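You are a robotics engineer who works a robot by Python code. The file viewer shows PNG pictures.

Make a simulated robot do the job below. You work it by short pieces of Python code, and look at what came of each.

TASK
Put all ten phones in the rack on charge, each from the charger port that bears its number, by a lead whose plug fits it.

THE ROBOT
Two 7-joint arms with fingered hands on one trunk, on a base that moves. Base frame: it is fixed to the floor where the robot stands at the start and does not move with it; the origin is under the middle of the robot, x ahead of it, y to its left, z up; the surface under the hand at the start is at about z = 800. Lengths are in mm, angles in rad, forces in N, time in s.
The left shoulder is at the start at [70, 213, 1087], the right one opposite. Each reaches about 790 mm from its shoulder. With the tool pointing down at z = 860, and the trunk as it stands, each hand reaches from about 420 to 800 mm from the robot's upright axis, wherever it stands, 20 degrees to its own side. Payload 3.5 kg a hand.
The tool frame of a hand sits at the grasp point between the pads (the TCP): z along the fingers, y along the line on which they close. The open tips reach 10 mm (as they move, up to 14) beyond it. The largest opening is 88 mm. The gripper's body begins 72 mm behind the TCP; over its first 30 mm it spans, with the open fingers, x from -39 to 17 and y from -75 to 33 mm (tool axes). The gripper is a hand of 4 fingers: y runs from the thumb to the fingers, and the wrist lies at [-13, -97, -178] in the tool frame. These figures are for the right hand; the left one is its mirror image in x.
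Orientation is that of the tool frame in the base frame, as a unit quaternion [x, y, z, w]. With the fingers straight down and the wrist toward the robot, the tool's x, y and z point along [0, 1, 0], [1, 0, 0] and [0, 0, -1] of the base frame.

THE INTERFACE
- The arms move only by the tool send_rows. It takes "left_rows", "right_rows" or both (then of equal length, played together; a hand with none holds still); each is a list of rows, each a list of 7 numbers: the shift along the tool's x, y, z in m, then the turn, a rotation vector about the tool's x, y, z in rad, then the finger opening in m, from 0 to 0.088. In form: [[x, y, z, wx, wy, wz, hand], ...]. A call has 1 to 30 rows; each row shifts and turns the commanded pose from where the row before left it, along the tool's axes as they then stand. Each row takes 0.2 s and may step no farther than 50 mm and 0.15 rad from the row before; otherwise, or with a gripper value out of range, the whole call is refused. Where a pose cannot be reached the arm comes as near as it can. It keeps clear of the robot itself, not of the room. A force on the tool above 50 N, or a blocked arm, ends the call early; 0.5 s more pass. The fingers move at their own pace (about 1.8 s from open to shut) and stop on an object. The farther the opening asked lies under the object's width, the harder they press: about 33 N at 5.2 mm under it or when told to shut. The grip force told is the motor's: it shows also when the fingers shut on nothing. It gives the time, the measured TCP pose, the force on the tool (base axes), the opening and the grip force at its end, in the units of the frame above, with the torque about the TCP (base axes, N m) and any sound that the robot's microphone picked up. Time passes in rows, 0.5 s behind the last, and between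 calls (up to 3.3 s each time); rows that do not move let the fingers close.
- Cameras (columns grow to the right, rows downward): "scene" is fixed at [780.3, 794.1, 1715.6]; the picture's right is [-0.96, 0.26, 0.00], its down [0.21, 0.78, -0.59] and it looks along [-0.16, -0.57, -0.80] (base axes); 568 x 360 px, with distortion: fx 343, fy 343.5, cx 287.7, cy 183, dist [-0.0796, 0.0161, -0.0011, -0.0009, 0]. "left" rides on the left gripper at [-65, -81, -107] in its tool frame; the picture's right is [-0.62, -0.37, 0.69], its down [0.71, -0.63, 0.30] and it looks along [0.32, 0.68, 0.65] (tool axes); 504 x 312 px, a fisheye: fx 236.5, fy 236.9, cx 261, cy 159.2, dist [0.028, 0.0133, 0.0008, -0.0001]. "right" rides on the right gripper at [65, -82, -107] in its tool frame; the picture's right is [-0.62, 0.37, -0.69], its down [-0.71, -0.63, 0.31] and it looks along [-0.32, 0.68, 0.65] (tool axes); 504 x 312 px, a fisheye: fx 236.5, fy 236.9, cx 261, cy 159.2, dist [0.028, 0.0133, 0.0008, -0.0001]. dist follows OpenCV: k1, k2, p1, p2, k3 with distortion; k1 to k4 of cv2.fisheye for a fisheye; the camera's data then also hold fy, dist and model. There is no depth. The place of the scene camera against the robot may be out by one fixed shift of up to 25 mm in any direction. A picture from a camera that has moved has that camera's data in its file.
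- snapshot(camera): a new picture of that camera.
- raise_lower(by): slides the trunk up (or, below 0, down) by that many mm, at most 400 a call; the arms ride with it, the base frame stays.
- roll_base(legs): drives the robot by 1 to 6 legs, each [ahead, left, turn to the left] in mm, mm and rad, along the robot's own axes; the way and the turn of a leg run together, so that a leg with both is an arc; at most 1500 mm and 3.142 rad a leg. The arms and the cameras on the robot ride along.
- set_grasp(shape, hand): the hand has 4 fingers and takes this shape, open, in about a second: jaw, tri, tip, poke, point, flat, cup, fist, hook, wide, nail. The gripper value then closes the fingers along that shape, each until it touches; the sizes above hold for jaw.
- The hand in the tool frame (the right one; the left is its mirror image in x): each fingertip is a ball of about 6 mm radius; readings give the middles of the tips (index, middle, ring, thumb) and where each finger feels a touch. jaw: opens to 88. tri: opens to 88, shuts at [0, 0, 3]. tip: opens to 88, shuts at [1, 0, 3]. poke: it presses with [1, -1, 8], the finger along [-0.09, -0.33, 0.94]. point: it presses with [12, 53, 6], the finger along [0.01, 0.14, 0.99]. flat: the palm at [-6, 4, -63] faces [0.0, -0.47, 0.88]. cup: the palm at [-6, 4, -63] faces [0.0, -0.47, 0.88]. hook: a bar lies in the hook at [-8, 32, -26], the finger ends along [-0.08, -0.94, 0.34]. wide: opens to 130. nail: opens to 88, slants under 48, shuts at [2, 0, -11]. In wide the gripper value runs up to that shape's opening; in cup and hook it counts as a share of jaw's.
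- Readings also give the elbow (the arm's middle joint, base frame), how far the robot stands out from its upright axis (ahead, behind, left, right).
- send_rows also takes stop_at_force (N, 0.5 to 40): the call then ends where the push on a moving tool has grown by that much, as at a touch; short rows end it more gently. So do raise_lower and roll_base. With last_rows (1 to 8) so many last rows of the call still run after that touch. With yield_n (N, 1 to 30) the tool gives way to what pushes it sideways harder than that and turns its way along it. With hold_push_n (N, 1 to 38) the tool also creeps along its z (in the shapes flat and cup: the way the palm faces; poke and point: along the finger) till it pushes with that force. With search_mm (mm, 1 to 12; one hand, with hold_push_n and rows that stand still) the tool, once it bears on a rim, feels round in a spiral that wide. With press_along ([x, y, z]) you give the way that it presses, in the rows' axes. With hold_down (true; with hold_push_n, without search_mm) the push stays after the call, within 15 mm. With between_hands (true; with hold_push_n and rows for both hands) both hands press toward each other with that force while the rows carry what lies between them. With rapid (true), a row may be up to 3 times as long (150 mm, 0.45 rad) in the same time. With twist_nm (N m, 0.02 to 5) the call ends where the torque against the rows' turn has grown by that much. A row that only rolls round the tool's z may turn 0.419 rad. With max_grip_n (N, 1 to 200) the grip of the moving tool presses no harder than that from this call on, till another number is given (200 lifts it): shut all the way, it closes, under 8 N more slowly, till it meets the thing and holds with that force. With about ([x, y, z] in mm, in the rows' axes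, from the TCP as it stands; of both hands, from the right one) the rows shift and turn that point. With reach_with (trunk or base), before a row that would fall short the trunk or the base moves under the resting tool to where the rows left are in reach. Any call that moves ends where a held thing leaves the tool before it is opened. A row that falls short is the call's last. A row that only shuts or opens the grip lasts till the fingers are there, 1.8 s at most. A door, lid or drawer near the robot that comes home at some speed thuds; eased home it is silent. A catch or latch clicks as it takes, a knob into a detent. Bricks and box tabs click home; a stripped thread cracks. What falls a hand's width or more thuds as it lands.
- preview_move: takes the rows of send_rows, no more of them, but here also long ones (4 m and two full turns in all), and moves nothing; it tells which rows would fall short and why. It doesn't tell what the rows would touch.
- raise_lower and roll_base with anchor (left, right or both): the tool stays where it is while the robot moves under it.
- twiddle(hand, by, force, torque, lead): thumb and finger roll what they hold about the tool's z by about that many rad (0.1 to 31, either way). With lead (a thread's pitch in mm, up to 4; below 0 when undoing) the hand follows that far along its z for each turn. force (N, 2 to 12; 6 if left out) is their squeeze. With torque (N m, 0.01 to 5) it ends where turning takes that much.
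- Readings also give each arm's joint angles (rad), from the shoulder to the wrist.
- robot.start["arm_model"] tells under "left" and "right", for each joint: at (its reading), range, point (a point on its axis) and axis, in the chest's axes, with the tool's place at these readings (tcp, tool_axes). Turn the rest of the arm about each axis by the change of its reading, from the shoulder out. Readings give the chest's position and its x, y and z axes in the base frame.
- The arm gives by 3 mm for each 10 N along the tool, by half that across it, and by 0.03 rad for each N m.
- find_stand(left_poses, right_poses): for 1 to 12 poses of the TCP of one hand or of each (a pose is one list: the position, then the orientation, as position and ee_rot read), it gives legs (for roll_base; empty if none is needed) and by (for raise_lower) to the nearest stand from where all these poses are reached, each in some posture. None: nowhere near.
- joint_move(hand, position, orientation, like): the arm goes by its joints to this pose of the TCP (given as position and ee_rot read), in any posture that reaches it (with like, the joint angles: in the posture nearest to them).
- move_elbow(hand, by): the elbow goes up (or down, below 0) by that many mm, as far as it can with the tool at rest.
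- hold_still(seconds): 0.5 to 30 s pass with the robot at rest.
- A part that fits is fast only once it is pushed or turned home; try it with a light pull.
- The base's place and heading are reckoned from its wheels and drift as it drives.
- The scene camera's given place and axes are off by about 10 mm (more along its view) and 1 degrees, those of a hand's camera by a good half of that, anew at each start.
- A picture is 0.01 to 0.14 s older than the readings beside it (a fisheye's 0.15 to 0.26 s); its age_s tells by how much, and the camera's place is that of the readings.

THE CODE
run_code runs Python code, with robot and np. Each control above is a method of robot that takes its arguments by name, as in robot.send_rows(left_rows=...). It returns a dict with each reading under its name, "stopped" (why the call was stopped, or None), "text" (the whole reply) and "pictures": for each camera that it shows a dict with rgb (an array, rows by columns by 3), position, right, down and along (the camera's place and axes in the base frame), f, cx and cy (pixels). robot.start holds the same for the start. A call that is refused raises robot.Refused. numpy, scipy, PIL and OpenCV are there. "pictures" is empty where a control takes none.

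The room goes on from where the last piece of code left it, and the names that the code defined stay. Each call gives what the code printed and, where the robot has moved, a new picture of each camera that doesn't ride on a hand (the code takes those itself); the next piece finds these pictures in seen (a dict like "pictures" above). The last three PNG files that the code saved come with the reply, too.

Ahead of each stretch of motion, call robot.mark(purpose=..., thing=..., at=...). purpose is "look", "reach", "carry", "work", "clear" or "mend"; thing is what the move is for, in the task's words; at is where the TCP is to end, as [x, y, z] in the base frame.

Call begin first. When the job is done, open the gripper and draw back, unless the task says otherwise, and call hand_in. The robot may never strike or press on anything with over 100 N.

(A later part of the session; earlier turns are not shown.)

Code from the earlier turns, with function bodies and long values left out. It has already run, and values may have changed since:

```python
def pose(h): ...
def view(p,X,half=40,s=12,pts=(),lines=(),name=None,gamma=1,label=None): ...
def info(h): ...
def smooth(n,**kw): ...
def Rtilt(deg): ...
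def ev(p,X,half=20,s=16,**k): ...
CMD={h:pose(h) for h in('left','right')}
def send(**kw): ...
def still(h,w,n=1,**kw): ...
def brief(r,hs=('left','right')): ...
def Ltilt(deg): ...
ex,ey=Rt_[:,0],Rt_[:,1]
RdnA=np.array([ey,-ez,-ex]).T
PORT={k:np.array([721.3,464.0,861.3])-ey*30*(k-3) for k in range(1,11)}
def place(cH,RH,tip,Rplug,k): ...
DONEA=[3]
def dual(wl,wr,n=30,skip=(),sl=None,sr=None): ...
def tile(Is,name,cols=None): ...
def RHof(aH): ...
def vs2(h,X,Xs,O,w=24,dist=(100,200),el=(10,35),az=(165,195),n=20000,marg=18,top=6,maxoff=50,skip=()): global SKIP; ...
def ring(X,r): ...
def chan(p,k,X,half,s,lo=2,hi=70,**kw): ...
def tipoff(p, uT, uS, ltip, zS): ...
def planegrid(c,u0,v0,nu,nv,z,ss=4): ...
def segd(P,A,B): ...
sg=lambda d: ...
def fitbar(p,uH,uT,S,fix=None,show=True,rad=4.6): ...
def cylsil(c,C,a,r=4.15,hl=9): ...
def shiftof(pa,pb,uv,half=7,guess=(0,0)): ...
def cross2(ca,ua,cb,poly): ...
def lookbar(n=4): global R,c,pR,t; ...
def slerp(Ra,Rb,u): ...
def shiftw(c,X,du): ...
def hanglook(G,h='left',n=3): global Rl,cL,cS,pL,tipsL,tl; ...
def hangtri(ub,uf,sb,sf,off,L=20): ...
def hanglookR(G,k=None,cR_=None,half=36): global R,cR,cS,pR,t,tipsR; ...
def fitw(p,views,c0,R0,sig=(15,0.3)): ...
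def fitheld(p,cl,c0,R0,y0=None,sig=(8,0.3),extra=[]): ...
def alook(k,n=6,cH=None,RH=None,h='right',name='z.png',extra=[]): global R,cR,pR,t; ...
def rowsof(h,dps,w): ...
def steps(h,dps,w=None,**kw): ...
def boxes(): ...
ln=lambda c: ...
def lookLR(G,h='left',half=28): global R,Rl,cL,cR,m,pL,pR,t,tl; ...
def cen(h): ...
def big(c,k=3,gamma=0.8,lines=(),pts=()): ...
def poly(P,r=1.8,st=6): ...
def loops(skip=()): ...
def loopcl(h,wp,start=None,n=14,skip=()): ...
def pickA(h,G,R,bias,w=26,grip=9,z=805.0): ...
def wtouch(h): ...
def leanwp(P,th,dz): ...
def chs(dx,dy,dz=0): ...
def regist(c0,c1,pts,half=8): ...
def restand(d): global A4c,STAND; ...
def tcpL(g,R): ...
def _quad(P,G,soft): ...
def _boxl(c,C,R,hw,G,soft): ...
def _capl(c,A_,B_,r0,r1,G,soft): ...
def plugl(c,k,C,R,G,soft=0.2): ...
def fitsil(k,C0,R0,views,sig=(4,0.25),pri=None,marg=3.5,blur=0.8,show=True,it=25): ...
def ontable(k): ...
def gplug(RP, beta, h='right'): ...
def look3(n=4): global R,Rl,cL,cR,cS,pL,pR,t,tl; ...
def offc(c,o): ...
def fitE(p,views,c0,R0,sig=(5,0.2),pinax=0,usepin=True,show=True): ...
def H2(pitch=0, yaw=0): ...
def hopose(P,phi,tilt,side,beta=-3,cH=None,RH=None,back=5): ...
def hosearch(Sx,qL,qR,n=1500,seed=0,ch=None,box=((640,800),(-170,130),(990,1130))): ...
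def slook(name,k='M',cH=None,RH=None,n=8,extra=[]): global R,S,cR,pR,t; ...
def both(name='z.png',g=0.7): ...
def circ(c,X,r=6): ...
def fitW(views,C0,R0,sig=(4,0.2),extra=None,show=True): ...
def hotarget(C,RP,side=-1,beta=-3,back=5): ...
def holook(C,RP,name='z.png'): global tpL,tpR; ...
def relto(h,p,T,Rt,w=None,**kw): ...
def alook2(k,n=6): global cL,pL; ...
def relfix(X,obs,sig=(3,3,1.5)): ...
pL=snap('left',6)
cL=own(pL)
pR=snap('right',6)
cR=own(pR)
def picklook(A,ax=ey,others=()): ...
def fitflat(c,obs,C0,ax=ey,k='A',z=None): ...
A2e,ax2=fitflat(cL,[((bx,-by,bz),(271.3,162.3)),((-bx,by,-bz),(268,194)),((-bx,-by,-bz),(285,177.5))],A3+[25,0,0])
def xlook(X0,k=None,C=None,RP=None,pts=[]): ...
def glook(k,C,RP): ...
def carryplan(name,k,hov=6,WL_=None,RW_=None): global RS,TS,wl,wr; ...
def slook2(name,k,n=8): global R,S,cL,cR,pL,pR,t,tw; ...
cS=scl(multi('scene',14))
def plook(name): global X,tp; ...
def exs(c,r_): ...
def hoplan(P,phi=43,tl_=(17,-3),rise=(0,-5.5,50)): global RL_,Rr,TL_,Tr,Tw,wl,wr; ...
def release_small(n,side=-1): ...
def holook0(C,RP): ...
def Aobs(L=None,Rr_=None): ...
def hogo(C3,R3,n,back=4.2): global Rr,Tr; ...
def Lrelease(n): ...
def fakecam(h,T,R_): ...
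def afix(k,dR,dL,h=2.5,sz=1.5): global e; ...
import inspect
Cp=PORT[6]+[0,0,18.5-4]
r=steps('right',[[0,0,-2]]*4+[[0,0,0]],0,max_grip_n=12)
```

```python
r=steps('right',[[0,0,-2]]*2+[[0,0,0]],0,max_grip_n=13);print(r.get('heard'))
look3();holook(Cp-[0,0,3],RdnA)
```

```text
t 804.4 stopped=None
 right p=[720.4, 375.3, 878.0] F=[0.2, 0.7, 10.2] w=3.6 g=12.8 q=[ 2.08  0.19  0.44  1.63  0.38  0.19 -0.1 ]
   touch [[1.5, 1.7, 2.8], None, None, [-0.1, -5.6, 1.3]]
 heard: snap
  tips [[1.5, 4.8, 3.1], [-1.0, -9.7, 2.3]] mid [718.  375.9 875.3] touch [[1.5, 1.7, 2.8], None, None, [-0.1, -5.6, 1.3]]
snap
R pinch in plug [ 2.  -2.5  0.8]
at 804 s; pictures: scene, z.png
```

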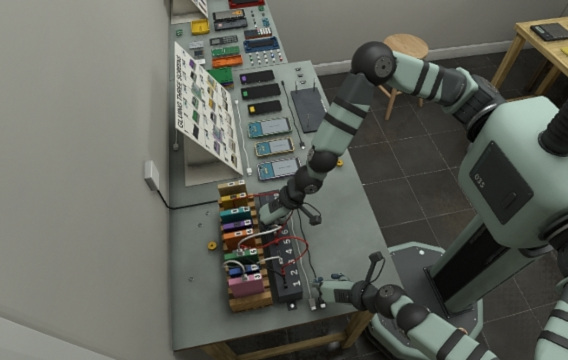

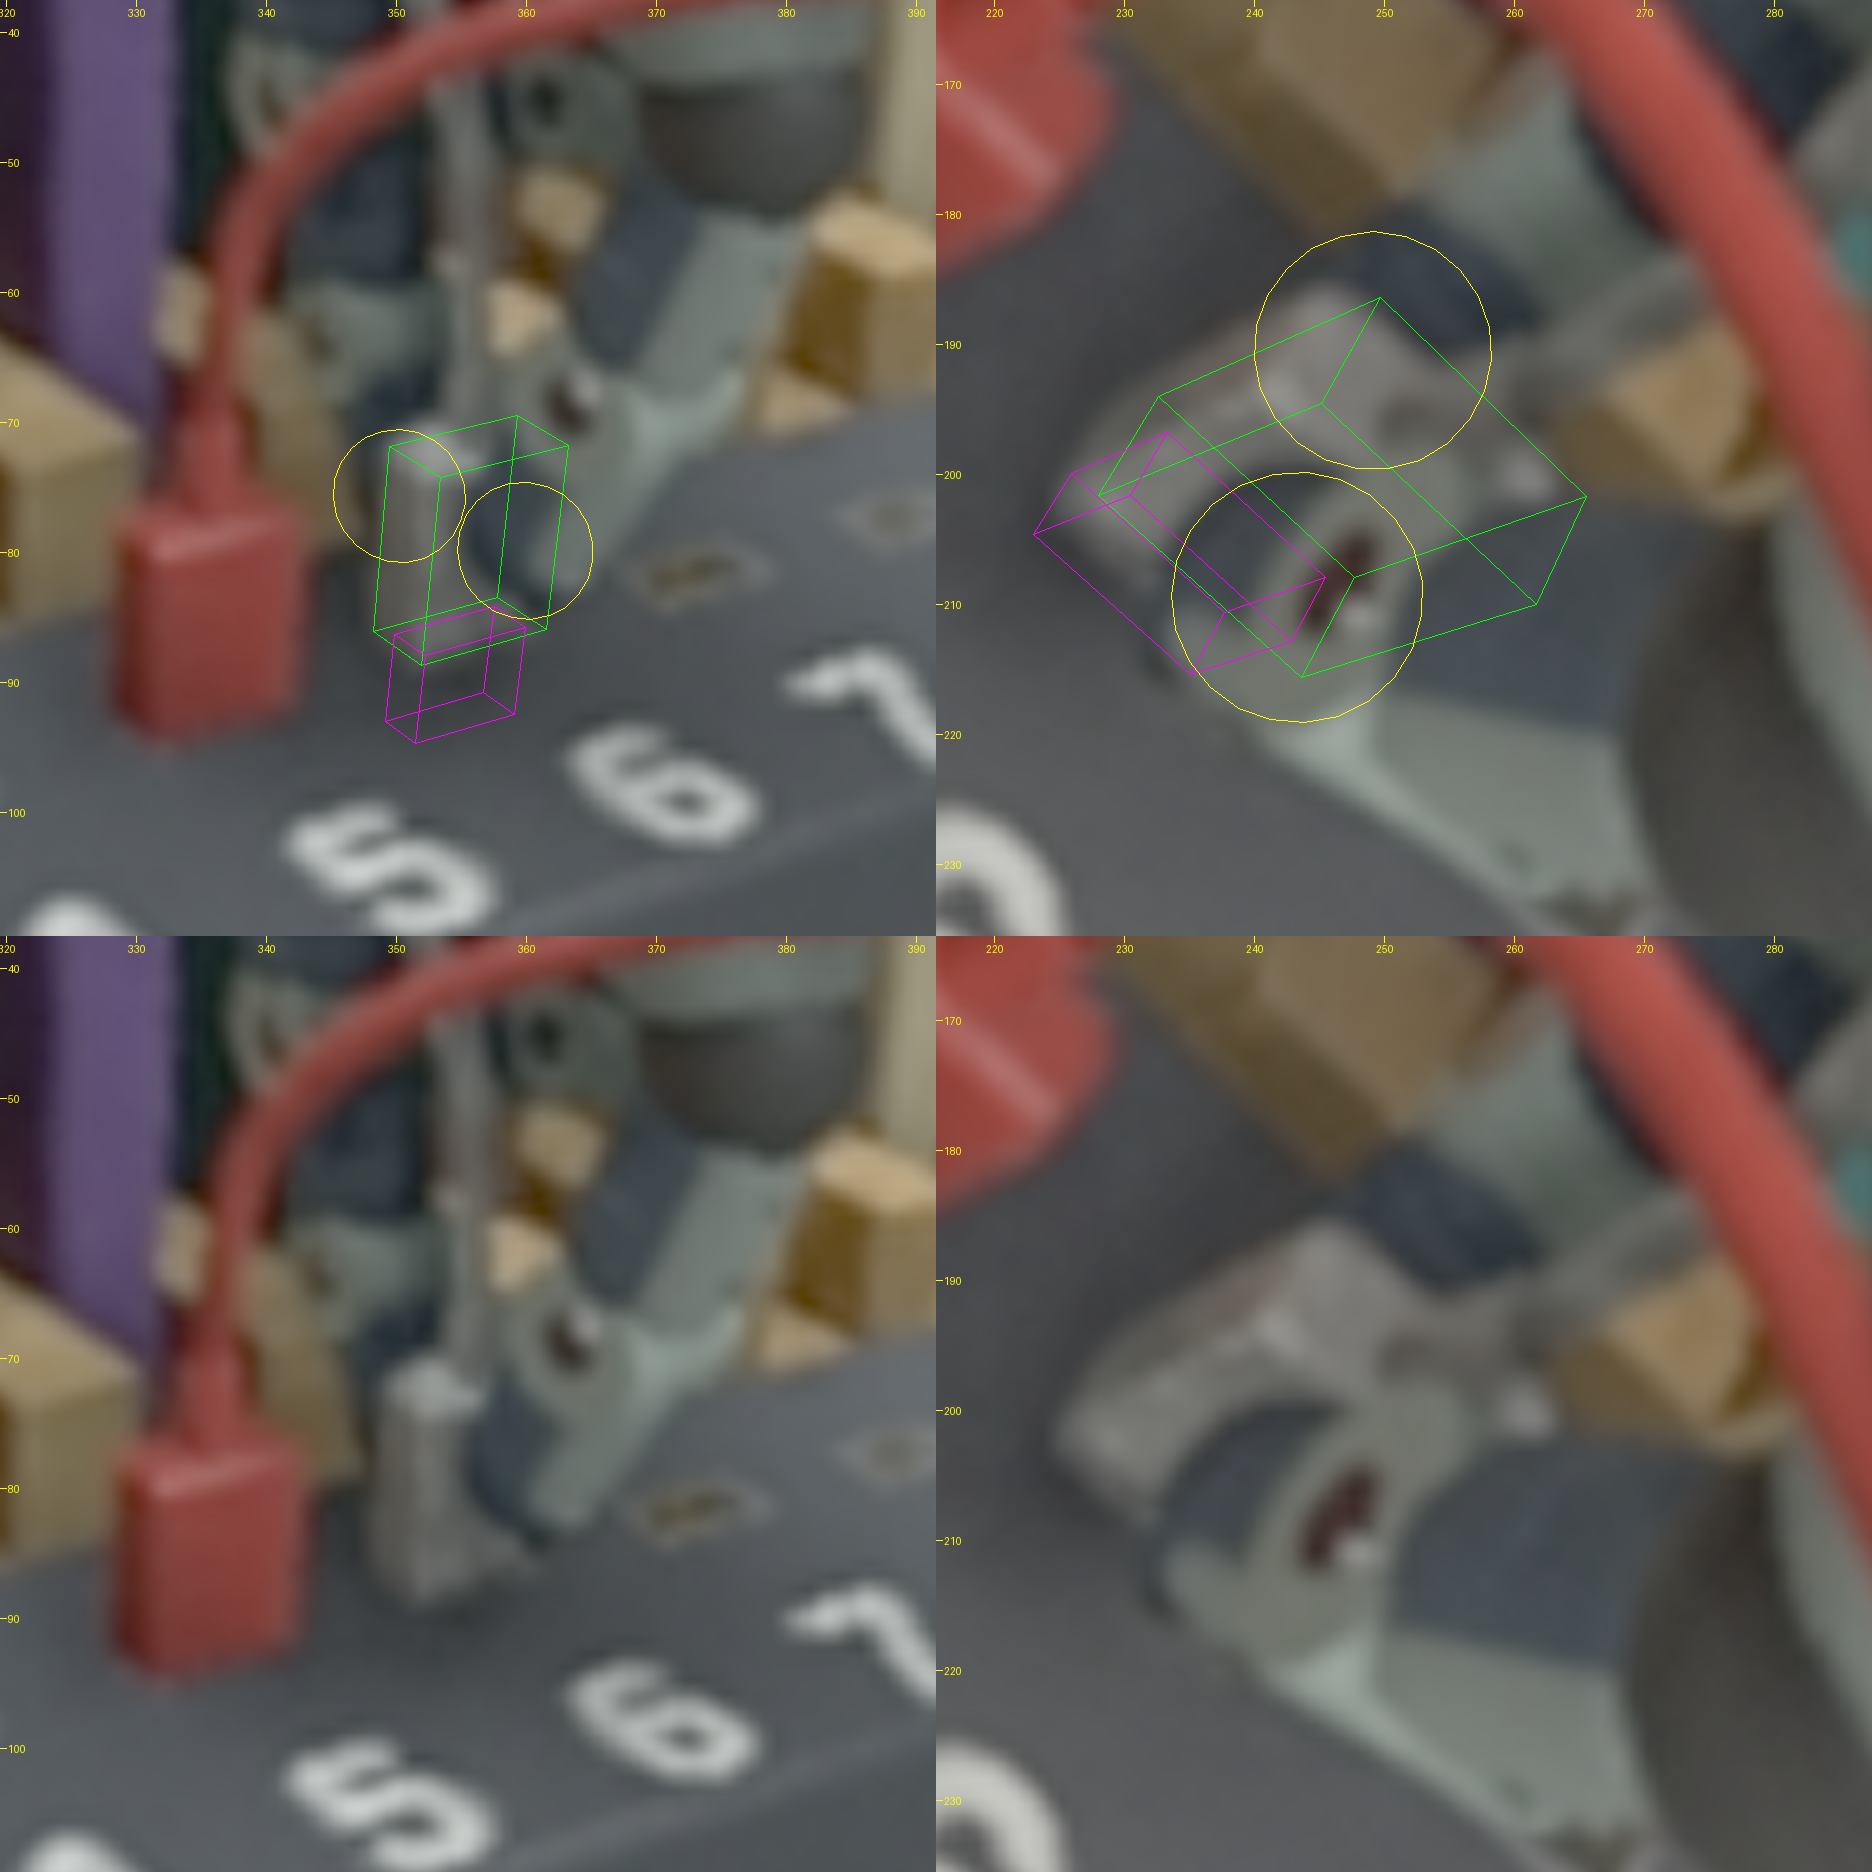

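```python
DONEA.append(6)
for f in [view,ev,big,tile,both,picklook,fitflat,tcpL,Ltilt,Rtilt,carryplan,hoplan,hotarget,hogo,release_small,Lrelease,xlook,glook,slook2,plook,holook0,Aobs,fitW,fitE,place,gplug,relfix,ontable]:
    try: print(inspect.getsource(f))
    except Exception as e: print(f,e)
```

```text
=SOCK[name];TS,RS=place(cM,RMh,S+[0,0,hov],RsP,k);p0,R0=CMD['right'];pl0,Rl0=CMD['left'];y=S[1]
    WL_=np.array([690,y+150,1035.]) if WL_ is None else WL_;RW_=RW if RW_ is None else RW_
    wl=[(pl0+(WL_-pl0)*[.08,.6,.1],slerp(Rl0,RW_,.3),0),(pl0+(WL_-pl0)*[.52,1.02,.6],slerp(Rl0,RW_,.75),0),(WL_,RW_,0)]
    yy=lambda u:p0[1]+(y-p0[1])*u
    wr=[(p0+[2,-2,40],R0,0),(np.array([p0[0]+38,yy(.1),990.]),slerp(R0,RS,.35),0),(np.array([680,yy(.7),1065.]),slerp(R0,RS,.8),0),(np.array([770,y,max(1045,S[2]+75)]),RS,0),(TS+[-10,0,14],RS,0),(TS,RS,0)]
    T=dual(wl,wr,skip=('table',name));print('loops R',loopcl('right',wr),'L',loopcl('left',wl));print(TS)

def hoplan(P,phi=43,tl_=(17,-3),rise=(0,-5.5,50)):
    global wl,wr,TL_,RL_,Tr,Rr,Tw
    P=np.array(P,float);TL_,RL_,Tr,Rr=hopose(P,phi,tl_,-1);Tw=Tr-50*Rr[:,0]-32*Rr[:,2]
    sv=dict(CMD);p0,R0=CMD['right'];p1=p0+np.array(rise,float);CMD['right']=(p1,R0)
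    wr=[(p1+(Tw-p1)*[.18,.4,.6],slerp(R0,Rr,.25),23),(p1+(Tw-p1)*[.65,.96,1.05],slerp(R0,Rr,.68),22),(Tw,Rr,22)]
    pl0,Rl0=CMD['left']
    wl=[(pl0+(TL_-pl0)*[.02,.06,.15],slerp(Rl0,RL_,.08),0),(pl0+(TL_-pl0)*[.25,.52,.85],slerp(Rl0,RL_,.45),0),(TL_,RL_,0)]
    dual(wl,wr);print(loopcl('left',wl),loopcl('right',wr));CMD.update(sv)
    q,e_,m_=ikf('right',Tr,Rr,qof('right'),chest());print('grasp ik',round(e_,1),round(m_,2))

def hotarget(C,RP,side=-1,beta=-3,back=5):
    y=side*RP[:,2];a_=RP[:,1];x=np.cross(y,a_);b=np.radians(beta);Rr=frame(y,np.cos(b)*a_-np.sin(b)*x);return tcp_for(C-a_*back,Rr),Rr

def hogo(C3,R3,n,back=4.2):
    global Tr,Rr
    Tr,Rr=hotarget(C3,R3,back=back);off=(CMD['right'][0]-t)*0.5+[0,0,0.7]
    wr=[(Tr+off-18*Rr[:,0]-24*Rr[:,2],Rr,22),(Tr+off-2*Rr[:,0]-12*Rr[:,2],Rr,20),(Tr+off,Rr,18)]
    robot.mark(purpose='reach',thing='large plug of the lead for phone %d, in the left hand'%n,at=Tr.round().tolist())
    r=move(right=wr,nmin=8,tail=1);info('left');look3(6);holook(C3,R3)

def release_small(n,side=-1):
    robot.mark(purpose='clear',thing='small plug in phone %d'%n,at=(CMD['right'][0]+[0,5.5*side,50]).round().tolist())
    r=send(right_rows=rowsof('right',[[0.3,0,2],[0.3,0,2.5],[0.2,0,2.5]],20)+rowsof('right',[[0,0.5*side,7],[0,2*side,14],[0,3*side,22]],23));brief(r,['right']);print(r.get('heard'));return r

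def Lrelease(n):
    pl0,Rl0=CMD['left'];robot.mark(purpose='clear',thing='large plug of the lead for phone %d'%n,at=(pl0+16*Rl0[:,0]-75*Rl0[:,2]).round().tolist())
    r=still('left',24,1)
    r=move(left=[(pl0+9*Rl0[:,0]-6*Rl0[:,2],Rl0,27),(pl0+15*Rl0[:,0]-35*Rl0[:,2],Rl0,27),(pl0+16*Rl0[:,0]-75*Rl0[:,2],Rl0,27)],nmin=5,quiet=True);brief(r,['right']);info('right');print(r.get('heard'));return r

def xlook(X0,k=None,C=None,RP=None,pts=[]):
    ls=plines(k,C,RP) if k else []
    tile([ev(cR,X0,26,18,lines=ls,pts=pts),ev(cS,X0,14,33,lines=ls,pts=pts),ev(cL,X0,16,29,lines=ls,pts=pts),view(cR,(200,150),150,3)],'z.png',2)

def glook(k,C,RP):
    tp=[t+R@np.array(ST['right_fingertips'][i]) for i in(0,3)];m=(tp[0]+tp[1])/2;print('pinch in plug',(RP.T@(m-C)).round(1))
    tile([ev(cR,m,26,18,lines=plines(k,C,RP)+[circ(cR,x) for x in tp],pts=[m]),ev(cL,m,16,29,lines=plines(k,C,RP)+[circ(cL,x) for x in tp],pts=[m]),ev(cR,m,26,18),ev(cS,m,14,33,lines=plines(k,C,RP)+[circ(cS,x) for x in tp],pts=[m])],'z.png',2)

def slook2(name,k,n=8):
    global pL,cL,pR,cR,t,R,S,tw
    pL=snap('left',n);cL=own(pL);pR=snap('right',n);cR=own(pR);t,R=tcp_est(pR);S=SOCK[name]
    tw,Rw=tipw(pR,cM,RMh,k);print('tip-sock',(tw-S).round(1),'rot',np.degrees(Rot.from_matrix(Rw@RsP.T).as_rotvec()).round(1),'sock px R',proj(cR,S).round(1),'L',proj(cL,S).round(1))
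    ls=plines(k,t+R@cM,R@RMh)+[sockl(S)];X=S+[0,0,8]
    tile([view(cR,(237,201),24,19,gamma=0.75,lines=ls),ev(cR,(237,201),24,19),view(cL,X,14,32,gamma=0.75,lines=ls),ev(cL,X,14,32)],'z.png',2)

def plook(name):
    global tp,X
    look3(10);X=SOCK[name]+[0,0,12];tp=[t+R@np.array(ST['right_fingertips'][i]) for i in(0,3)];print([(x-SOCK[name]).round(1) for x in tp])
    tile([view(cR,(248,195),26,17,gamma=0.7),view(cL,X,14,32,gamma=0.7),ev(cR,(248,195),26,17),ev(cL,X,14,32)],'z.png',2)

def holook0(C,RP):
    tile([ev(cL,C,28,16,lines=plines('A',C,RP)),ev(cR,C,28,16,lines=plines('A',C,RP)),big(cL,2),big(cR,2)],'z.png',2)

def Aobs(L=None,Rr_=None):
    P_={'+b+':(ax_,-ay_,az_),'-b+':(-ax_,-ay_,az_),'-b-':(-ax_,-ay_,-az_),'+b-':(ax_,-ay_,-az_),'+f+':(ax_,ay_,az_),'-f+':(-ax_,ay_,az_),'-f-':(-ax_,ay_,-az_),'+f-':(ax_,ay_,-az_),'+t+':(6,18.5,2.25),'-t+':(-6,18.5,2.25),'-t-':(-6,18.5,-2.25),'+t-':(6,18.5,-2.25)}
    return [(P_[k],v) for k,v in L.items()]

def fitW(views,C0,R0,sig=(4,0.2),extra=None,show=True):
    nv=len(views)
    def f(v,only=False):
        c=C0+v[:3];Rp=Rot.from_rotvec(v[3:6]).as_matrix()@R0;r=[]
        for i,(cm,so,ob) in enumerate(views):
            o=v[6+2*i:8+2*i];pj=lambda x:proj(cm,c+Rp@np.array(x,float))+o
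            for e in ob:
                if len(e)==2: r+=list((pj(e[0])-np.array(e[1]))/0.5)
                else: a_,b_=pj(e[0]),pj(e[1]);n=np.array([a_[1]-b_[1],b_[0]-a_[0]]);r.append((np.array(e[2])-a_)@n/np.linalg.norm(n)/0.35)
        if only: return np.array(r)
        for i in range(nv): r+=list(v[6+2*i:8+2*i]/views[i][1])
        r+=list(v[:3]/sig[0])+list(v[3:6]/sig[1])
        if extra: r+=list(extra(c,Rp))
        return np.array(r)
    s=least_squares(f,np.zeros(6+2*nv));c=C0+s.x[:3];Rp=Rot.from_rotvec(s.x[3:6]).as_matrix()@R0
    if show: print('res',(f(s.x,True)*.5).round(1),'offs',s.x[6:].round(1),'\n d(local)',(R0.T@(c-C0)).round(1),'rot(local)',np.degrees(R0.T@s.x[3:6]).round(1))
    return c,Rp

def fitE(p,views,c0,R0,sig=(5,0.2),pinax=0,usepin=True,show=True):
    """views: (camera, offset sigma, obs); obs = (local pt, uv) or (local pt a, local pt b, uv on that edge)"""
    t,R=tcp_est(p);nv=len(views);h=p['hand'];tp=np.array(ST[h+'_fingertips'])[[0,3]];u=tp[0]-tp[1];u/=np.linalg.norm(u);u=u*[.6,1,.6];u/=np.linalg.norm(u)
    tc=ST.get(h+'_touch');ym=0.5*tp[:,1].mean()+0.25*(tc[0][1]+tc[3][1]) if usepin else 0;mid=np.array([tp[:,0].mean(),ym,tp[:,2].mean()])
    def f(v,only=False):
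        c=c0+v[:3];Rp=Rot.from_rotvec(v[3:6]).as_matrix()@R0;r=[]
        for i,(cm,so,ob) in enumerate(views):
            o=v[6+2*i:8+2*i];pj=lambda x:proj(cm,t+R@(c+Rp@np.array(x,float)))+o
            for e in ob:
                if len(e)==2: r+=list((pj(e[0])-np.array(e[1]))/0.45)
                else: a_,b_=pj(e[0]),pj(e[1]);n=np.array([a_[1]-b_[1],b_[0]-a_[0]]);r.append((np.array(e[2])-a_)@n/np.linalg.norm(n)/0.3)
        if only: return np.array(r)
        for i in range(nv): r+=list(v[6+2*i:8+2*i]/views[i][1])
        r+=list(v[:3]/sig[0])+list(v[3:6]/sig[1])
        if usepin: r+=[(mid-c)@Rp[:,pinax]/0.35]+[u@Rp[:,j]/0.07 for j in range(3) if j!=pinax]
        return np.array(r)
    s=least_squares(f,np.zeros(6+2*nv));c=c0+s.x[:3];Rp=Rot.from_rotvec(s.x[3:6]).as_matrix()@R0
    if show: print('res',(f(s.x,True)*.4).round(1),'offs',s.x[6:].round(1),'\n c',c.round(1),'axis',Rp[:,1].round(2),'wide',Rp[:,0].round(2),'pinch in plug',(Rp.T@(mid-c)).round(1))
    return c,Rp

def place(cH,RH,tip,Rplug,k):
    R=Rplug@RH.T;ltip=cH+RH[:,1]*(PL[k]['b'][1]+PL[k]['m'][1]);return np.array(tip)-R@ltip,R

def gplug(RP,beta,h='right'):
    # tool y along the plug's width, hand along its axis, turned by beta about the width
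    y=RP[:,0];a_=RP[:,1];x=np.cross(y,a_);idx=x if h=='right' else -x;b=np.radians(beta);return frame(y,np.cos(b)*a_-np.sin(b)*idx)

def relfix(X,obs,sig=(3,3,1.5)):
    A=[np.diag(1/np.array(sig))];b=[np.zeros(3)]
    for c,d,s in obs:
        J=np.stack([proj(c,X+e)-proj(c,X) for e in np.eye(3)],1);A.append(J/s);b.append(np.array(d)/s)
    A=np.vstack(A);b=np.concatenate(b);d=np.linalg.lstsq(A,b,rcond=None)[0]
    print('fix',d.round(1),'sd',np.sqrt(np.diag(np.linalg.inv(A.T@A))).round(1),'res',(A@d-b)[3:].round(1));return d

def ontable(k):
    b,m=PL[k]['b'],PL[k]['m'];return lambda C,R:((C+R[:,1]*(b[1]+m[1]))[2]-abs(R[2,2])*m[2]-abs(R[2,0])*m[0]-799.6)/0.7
at 804 s; pictures: none, as the robot has not moved
```

```python
from PIL import Image
def wide(name='w.png',g=0.7,S=2):
    a=[np.clip(255*(p['rgb']/255.)**g,0,255).astype(np.uint8) for p in(pL,pR)]
    im=np.vstack(a);Image.fromarray(im).resize((im.shape[1]*3,im.shape[0]*3),Image.BICUBIC).save(name)
wide()
tile([view(cS,np.array([720,430,930.]),260,6,gamma=0.7)],'s.png',1)
```

```text
at 804 s; pictures: w.png, s.png
```

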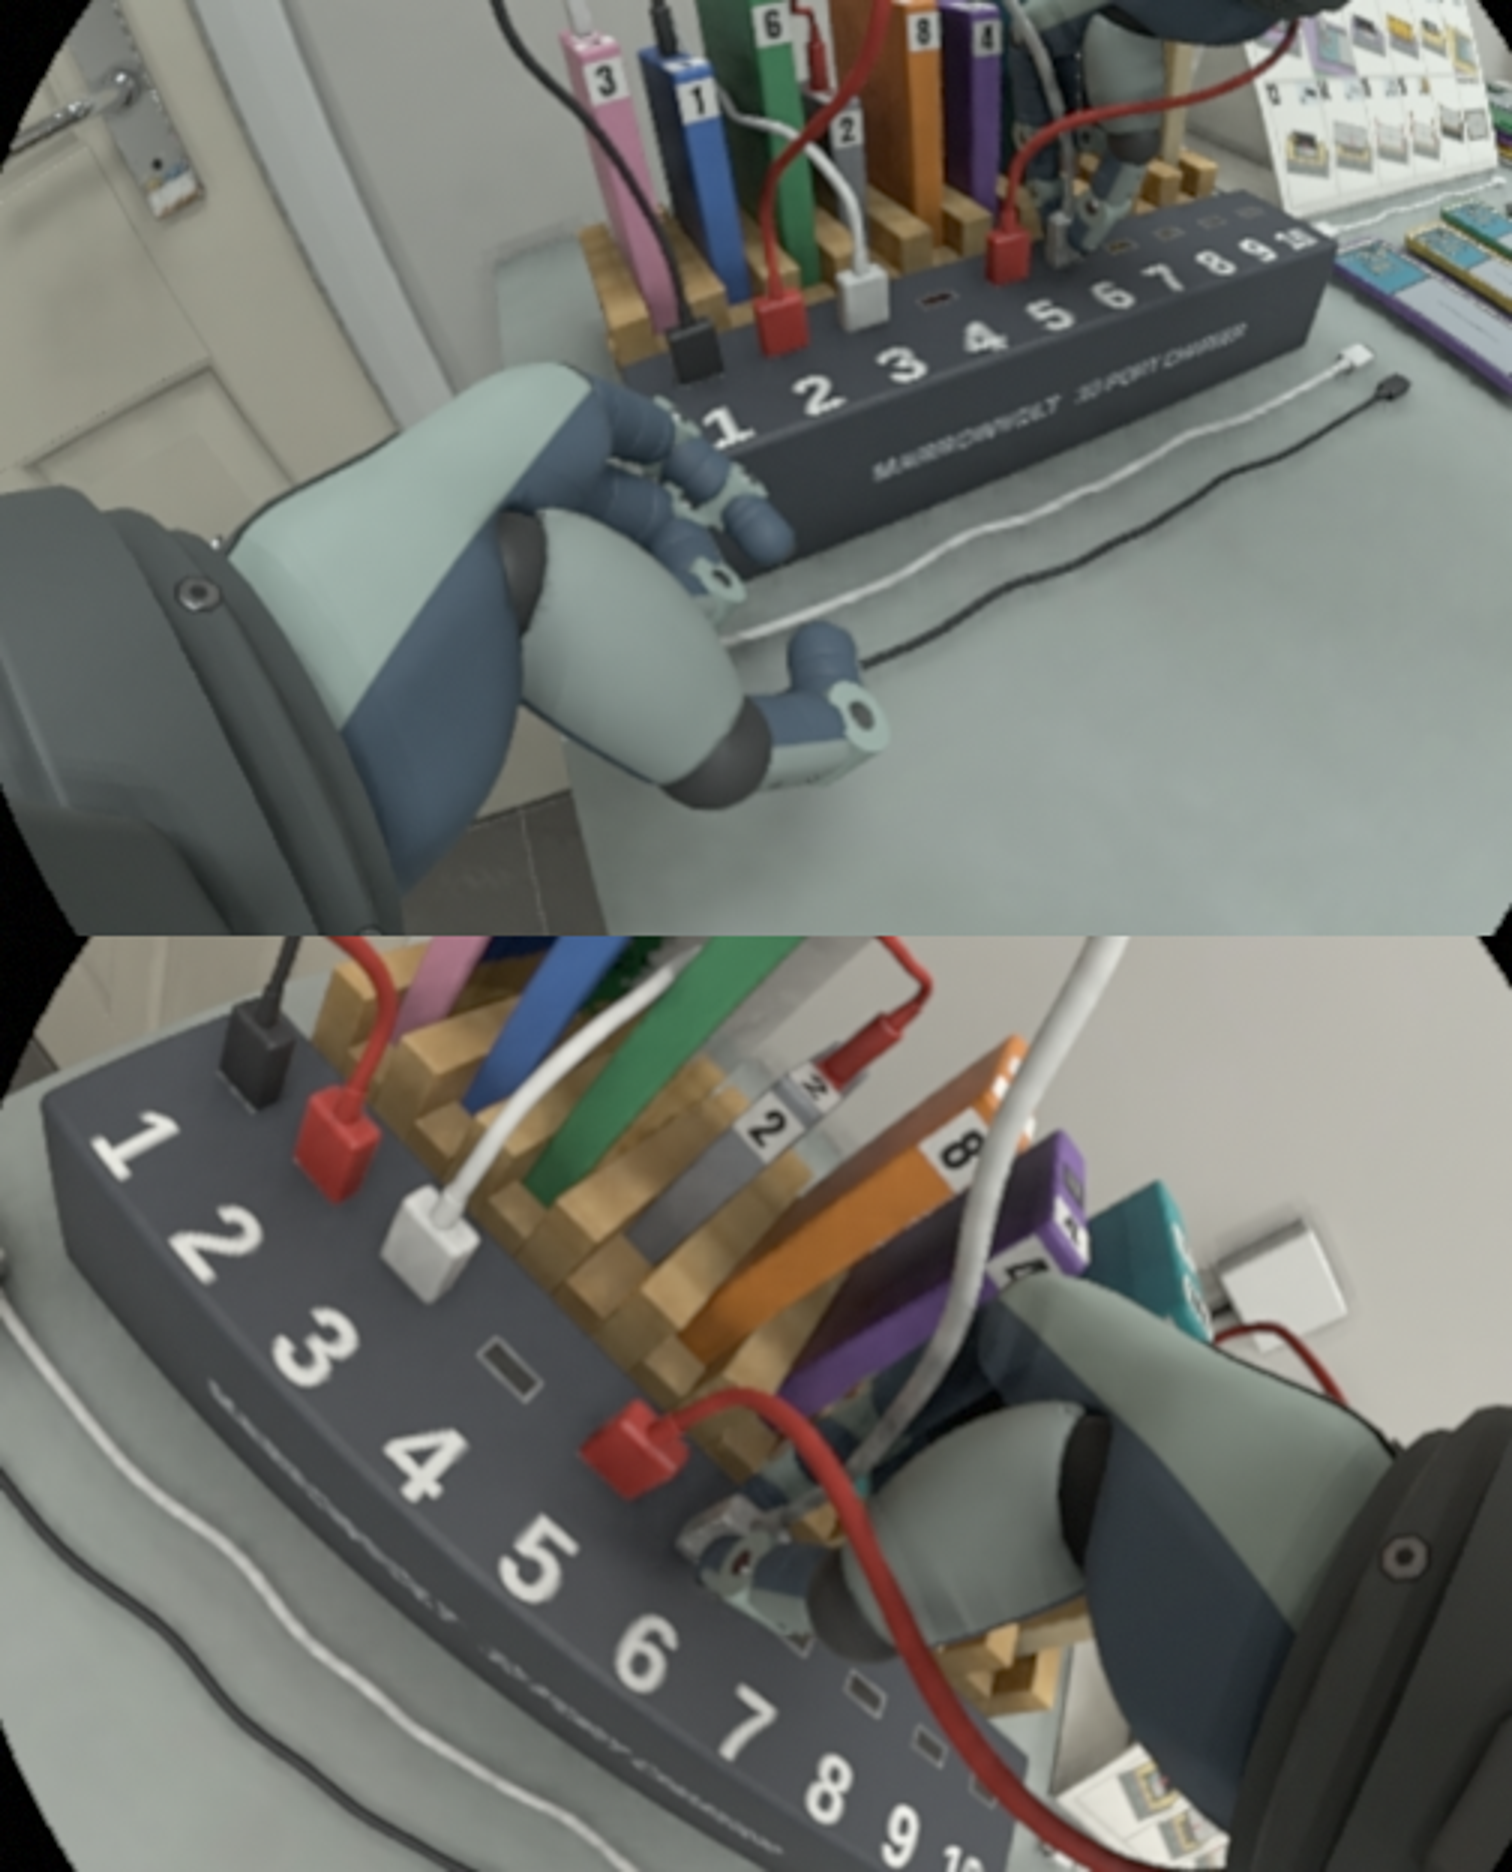

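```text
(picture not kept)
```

```python
A=A2e.copy();A1=np.array([664.5,566.5,803.2]);RLv=Ltilt(0)
HV=tcpL(np.r_[(A+2.7*ey-1.1*ex)[:2],826],RLv)
p0,R0=CMD['right'];pl0,Rl0=CMD['left']
robot.mark(purpose='clear',thing='large plug in charger port 6',at=[716,366,965])
r=send(right_rows=rowsof('right',[[0,0,2.5],[0,0,2.5]],16));print(r.get('heard'),r['right_contact_force'])
p0,R0=CMD['right']
wr=[(p0+[0,0,5],R0,21),(p0+[0,-2,30],R0,21),(p0+[-2,-6,87],R0,21)]
wl=[(pl0+(HV-pl0)*[.5,.6,.15],slerp(Rl0,RLv,.5),19),(HV+[0,0,10],RLv,19),(HV,RLv,19)]
dual(wl,wr)
r=smooth(11,left=wl,right=wr,tail=1);print(r.get('heard'))
look3();wide();picklook(A,others=[A1])
```

```text
None [-0.2, 0.3, -0.3]
mutual 108 at 14; dist [187. 192. 197. 203. 210. 216. 224. 233. 243. 253. 267.]
  left clear 6.2 ('table', 1.0) ikerr 0.0 margin 0.55 [ 1.71  0.26  0.98  1.75  0.89  0.6  -0.19]
  right clear 3.7 ('A6', 0.0) ikerr 0.0 margin 0.59 [ 2.3   0.23  0.46  1.7   0.45  0.03 -0.1 ]
t 807.9 stopped=None
 left p=[640.1, 573.2, 814.4] F=[-0.2, -0.7, -1.2] w=20.6 g=0.0 q=[ 1.71  0.26  0.98  1.74  0.89  0.6  -0.19]
 right p=[715.5, 367.0, 964.9] F=[-0.5, -0.4, -0.5] w=22.3 g=0.2 q=[ 2.31  0.23  0.46  1.71  0.44  0.03 -0.09]
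  err left [ 2.5  0.  -0.8] [-0.2 -0.1 -0. ]
  err right [-2.   0.2  0. ] [ 0.2  0.1 -0.1]
None
tips [array([655.8, 571. , 825.2]), array([623.3, 572.5, 824.7])]
at 808 s; pictures: scene, w.png, z.png
```

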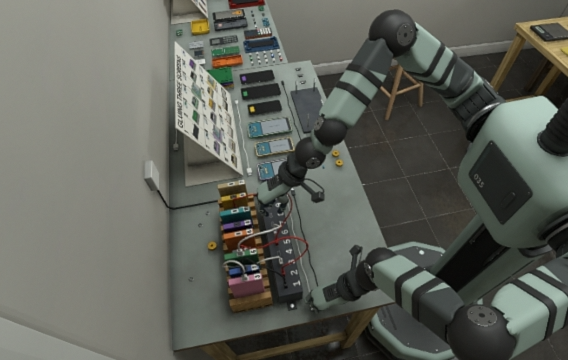

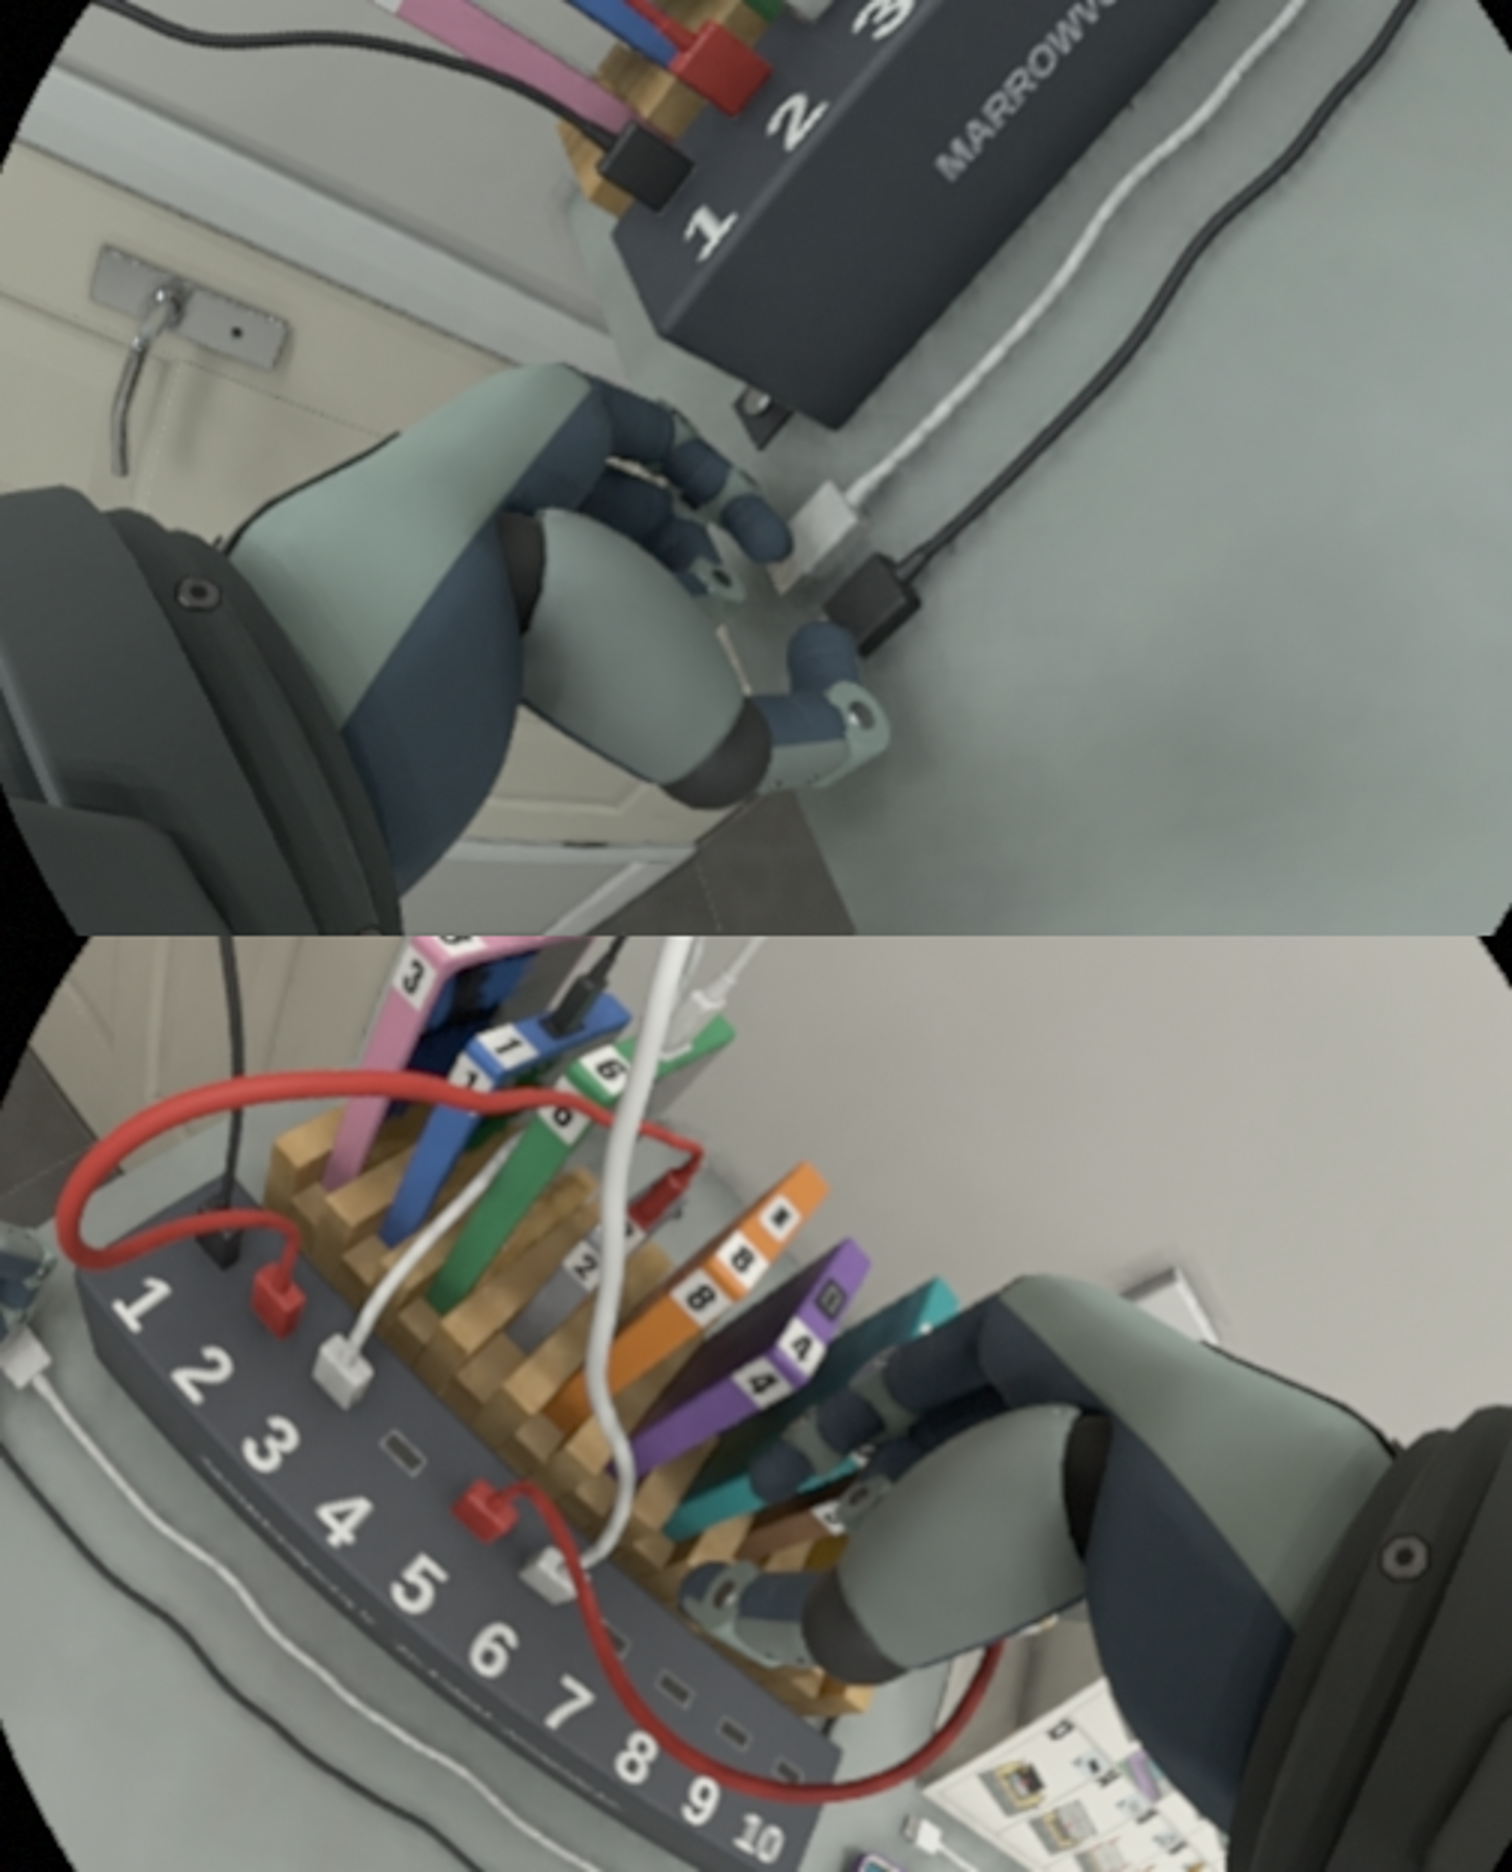

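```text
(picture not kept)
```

```python
s5=[(276,241),(277,235),(281,225),(286,217),(290,209),(291,203),(290,197),(287,193),(280,191),(270,192),(256,194),(247,195.5),(238,197.5)]
for u in [(167,187),(177,185),(190,205),(203,241),(227,271),(267,285),(300,278),(323,255),(332,236)]:
    d,X=cross2(cR,u,cS,s5);print('5',u,round(d,1),X.round())
s6=[(277,231),(279,227),(281,224),(276,227),(265,231),(253,235),(243,239),(239,244),(238,250)]
for u in [(190,213),(205,198),(207,181),(199,148),(204,105),(208,65),(218,28),(225,1)]:
    d,X=cross2(cR,u,cS,s6);print('6',u,round(d,1),X.round())
tile([view(cL,A+[10,0,3],38,24,gamma=0.55)],'z.png',1)
tile([view(cS,(270,225),45,20,gamma=0.7)],'s.png',1)
```

```text
5 (167, 187) 0.0 [719. 404. 889.]
5 (177, 185) 0.0 [713. 402. 916.]
5 (190, 205) 0.0 [700. 389. 933.]
5 (203, 241) 0.1 [681. 372. 941.]
5 (227, 271) 0.1 [668. 357. 960.]
5 (267, 285) 0.0 [667. 344. 981.]
5 (300, 278) 0.4 [677. 332. 989.]
5 (323, 255) 0.5 [ 676.  356. 1020.]
5 (332, 236) 0.0 [ 679.  362. 1029.]
6 (190, 213) 0.0 [702. 382. 918.]
6 (205, 198) 0.0 [752. 361. 859.]
6 (207, 181) 0.0 [748. 378. 894.]
6 (199, 148) 0.0 [706. 413. 978.]
6 (204, 105) 0.0 [711. 427. 998.]
6 (208, 65) 0.0 [ 716.  438. 1012.]
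6 (218, 28) 0.0 [ 715.  445. 1029.]
6 (225, 1) 0.0 [ 716.  450. 1039.]
at 808 s; pictures: z.png, s.png
```

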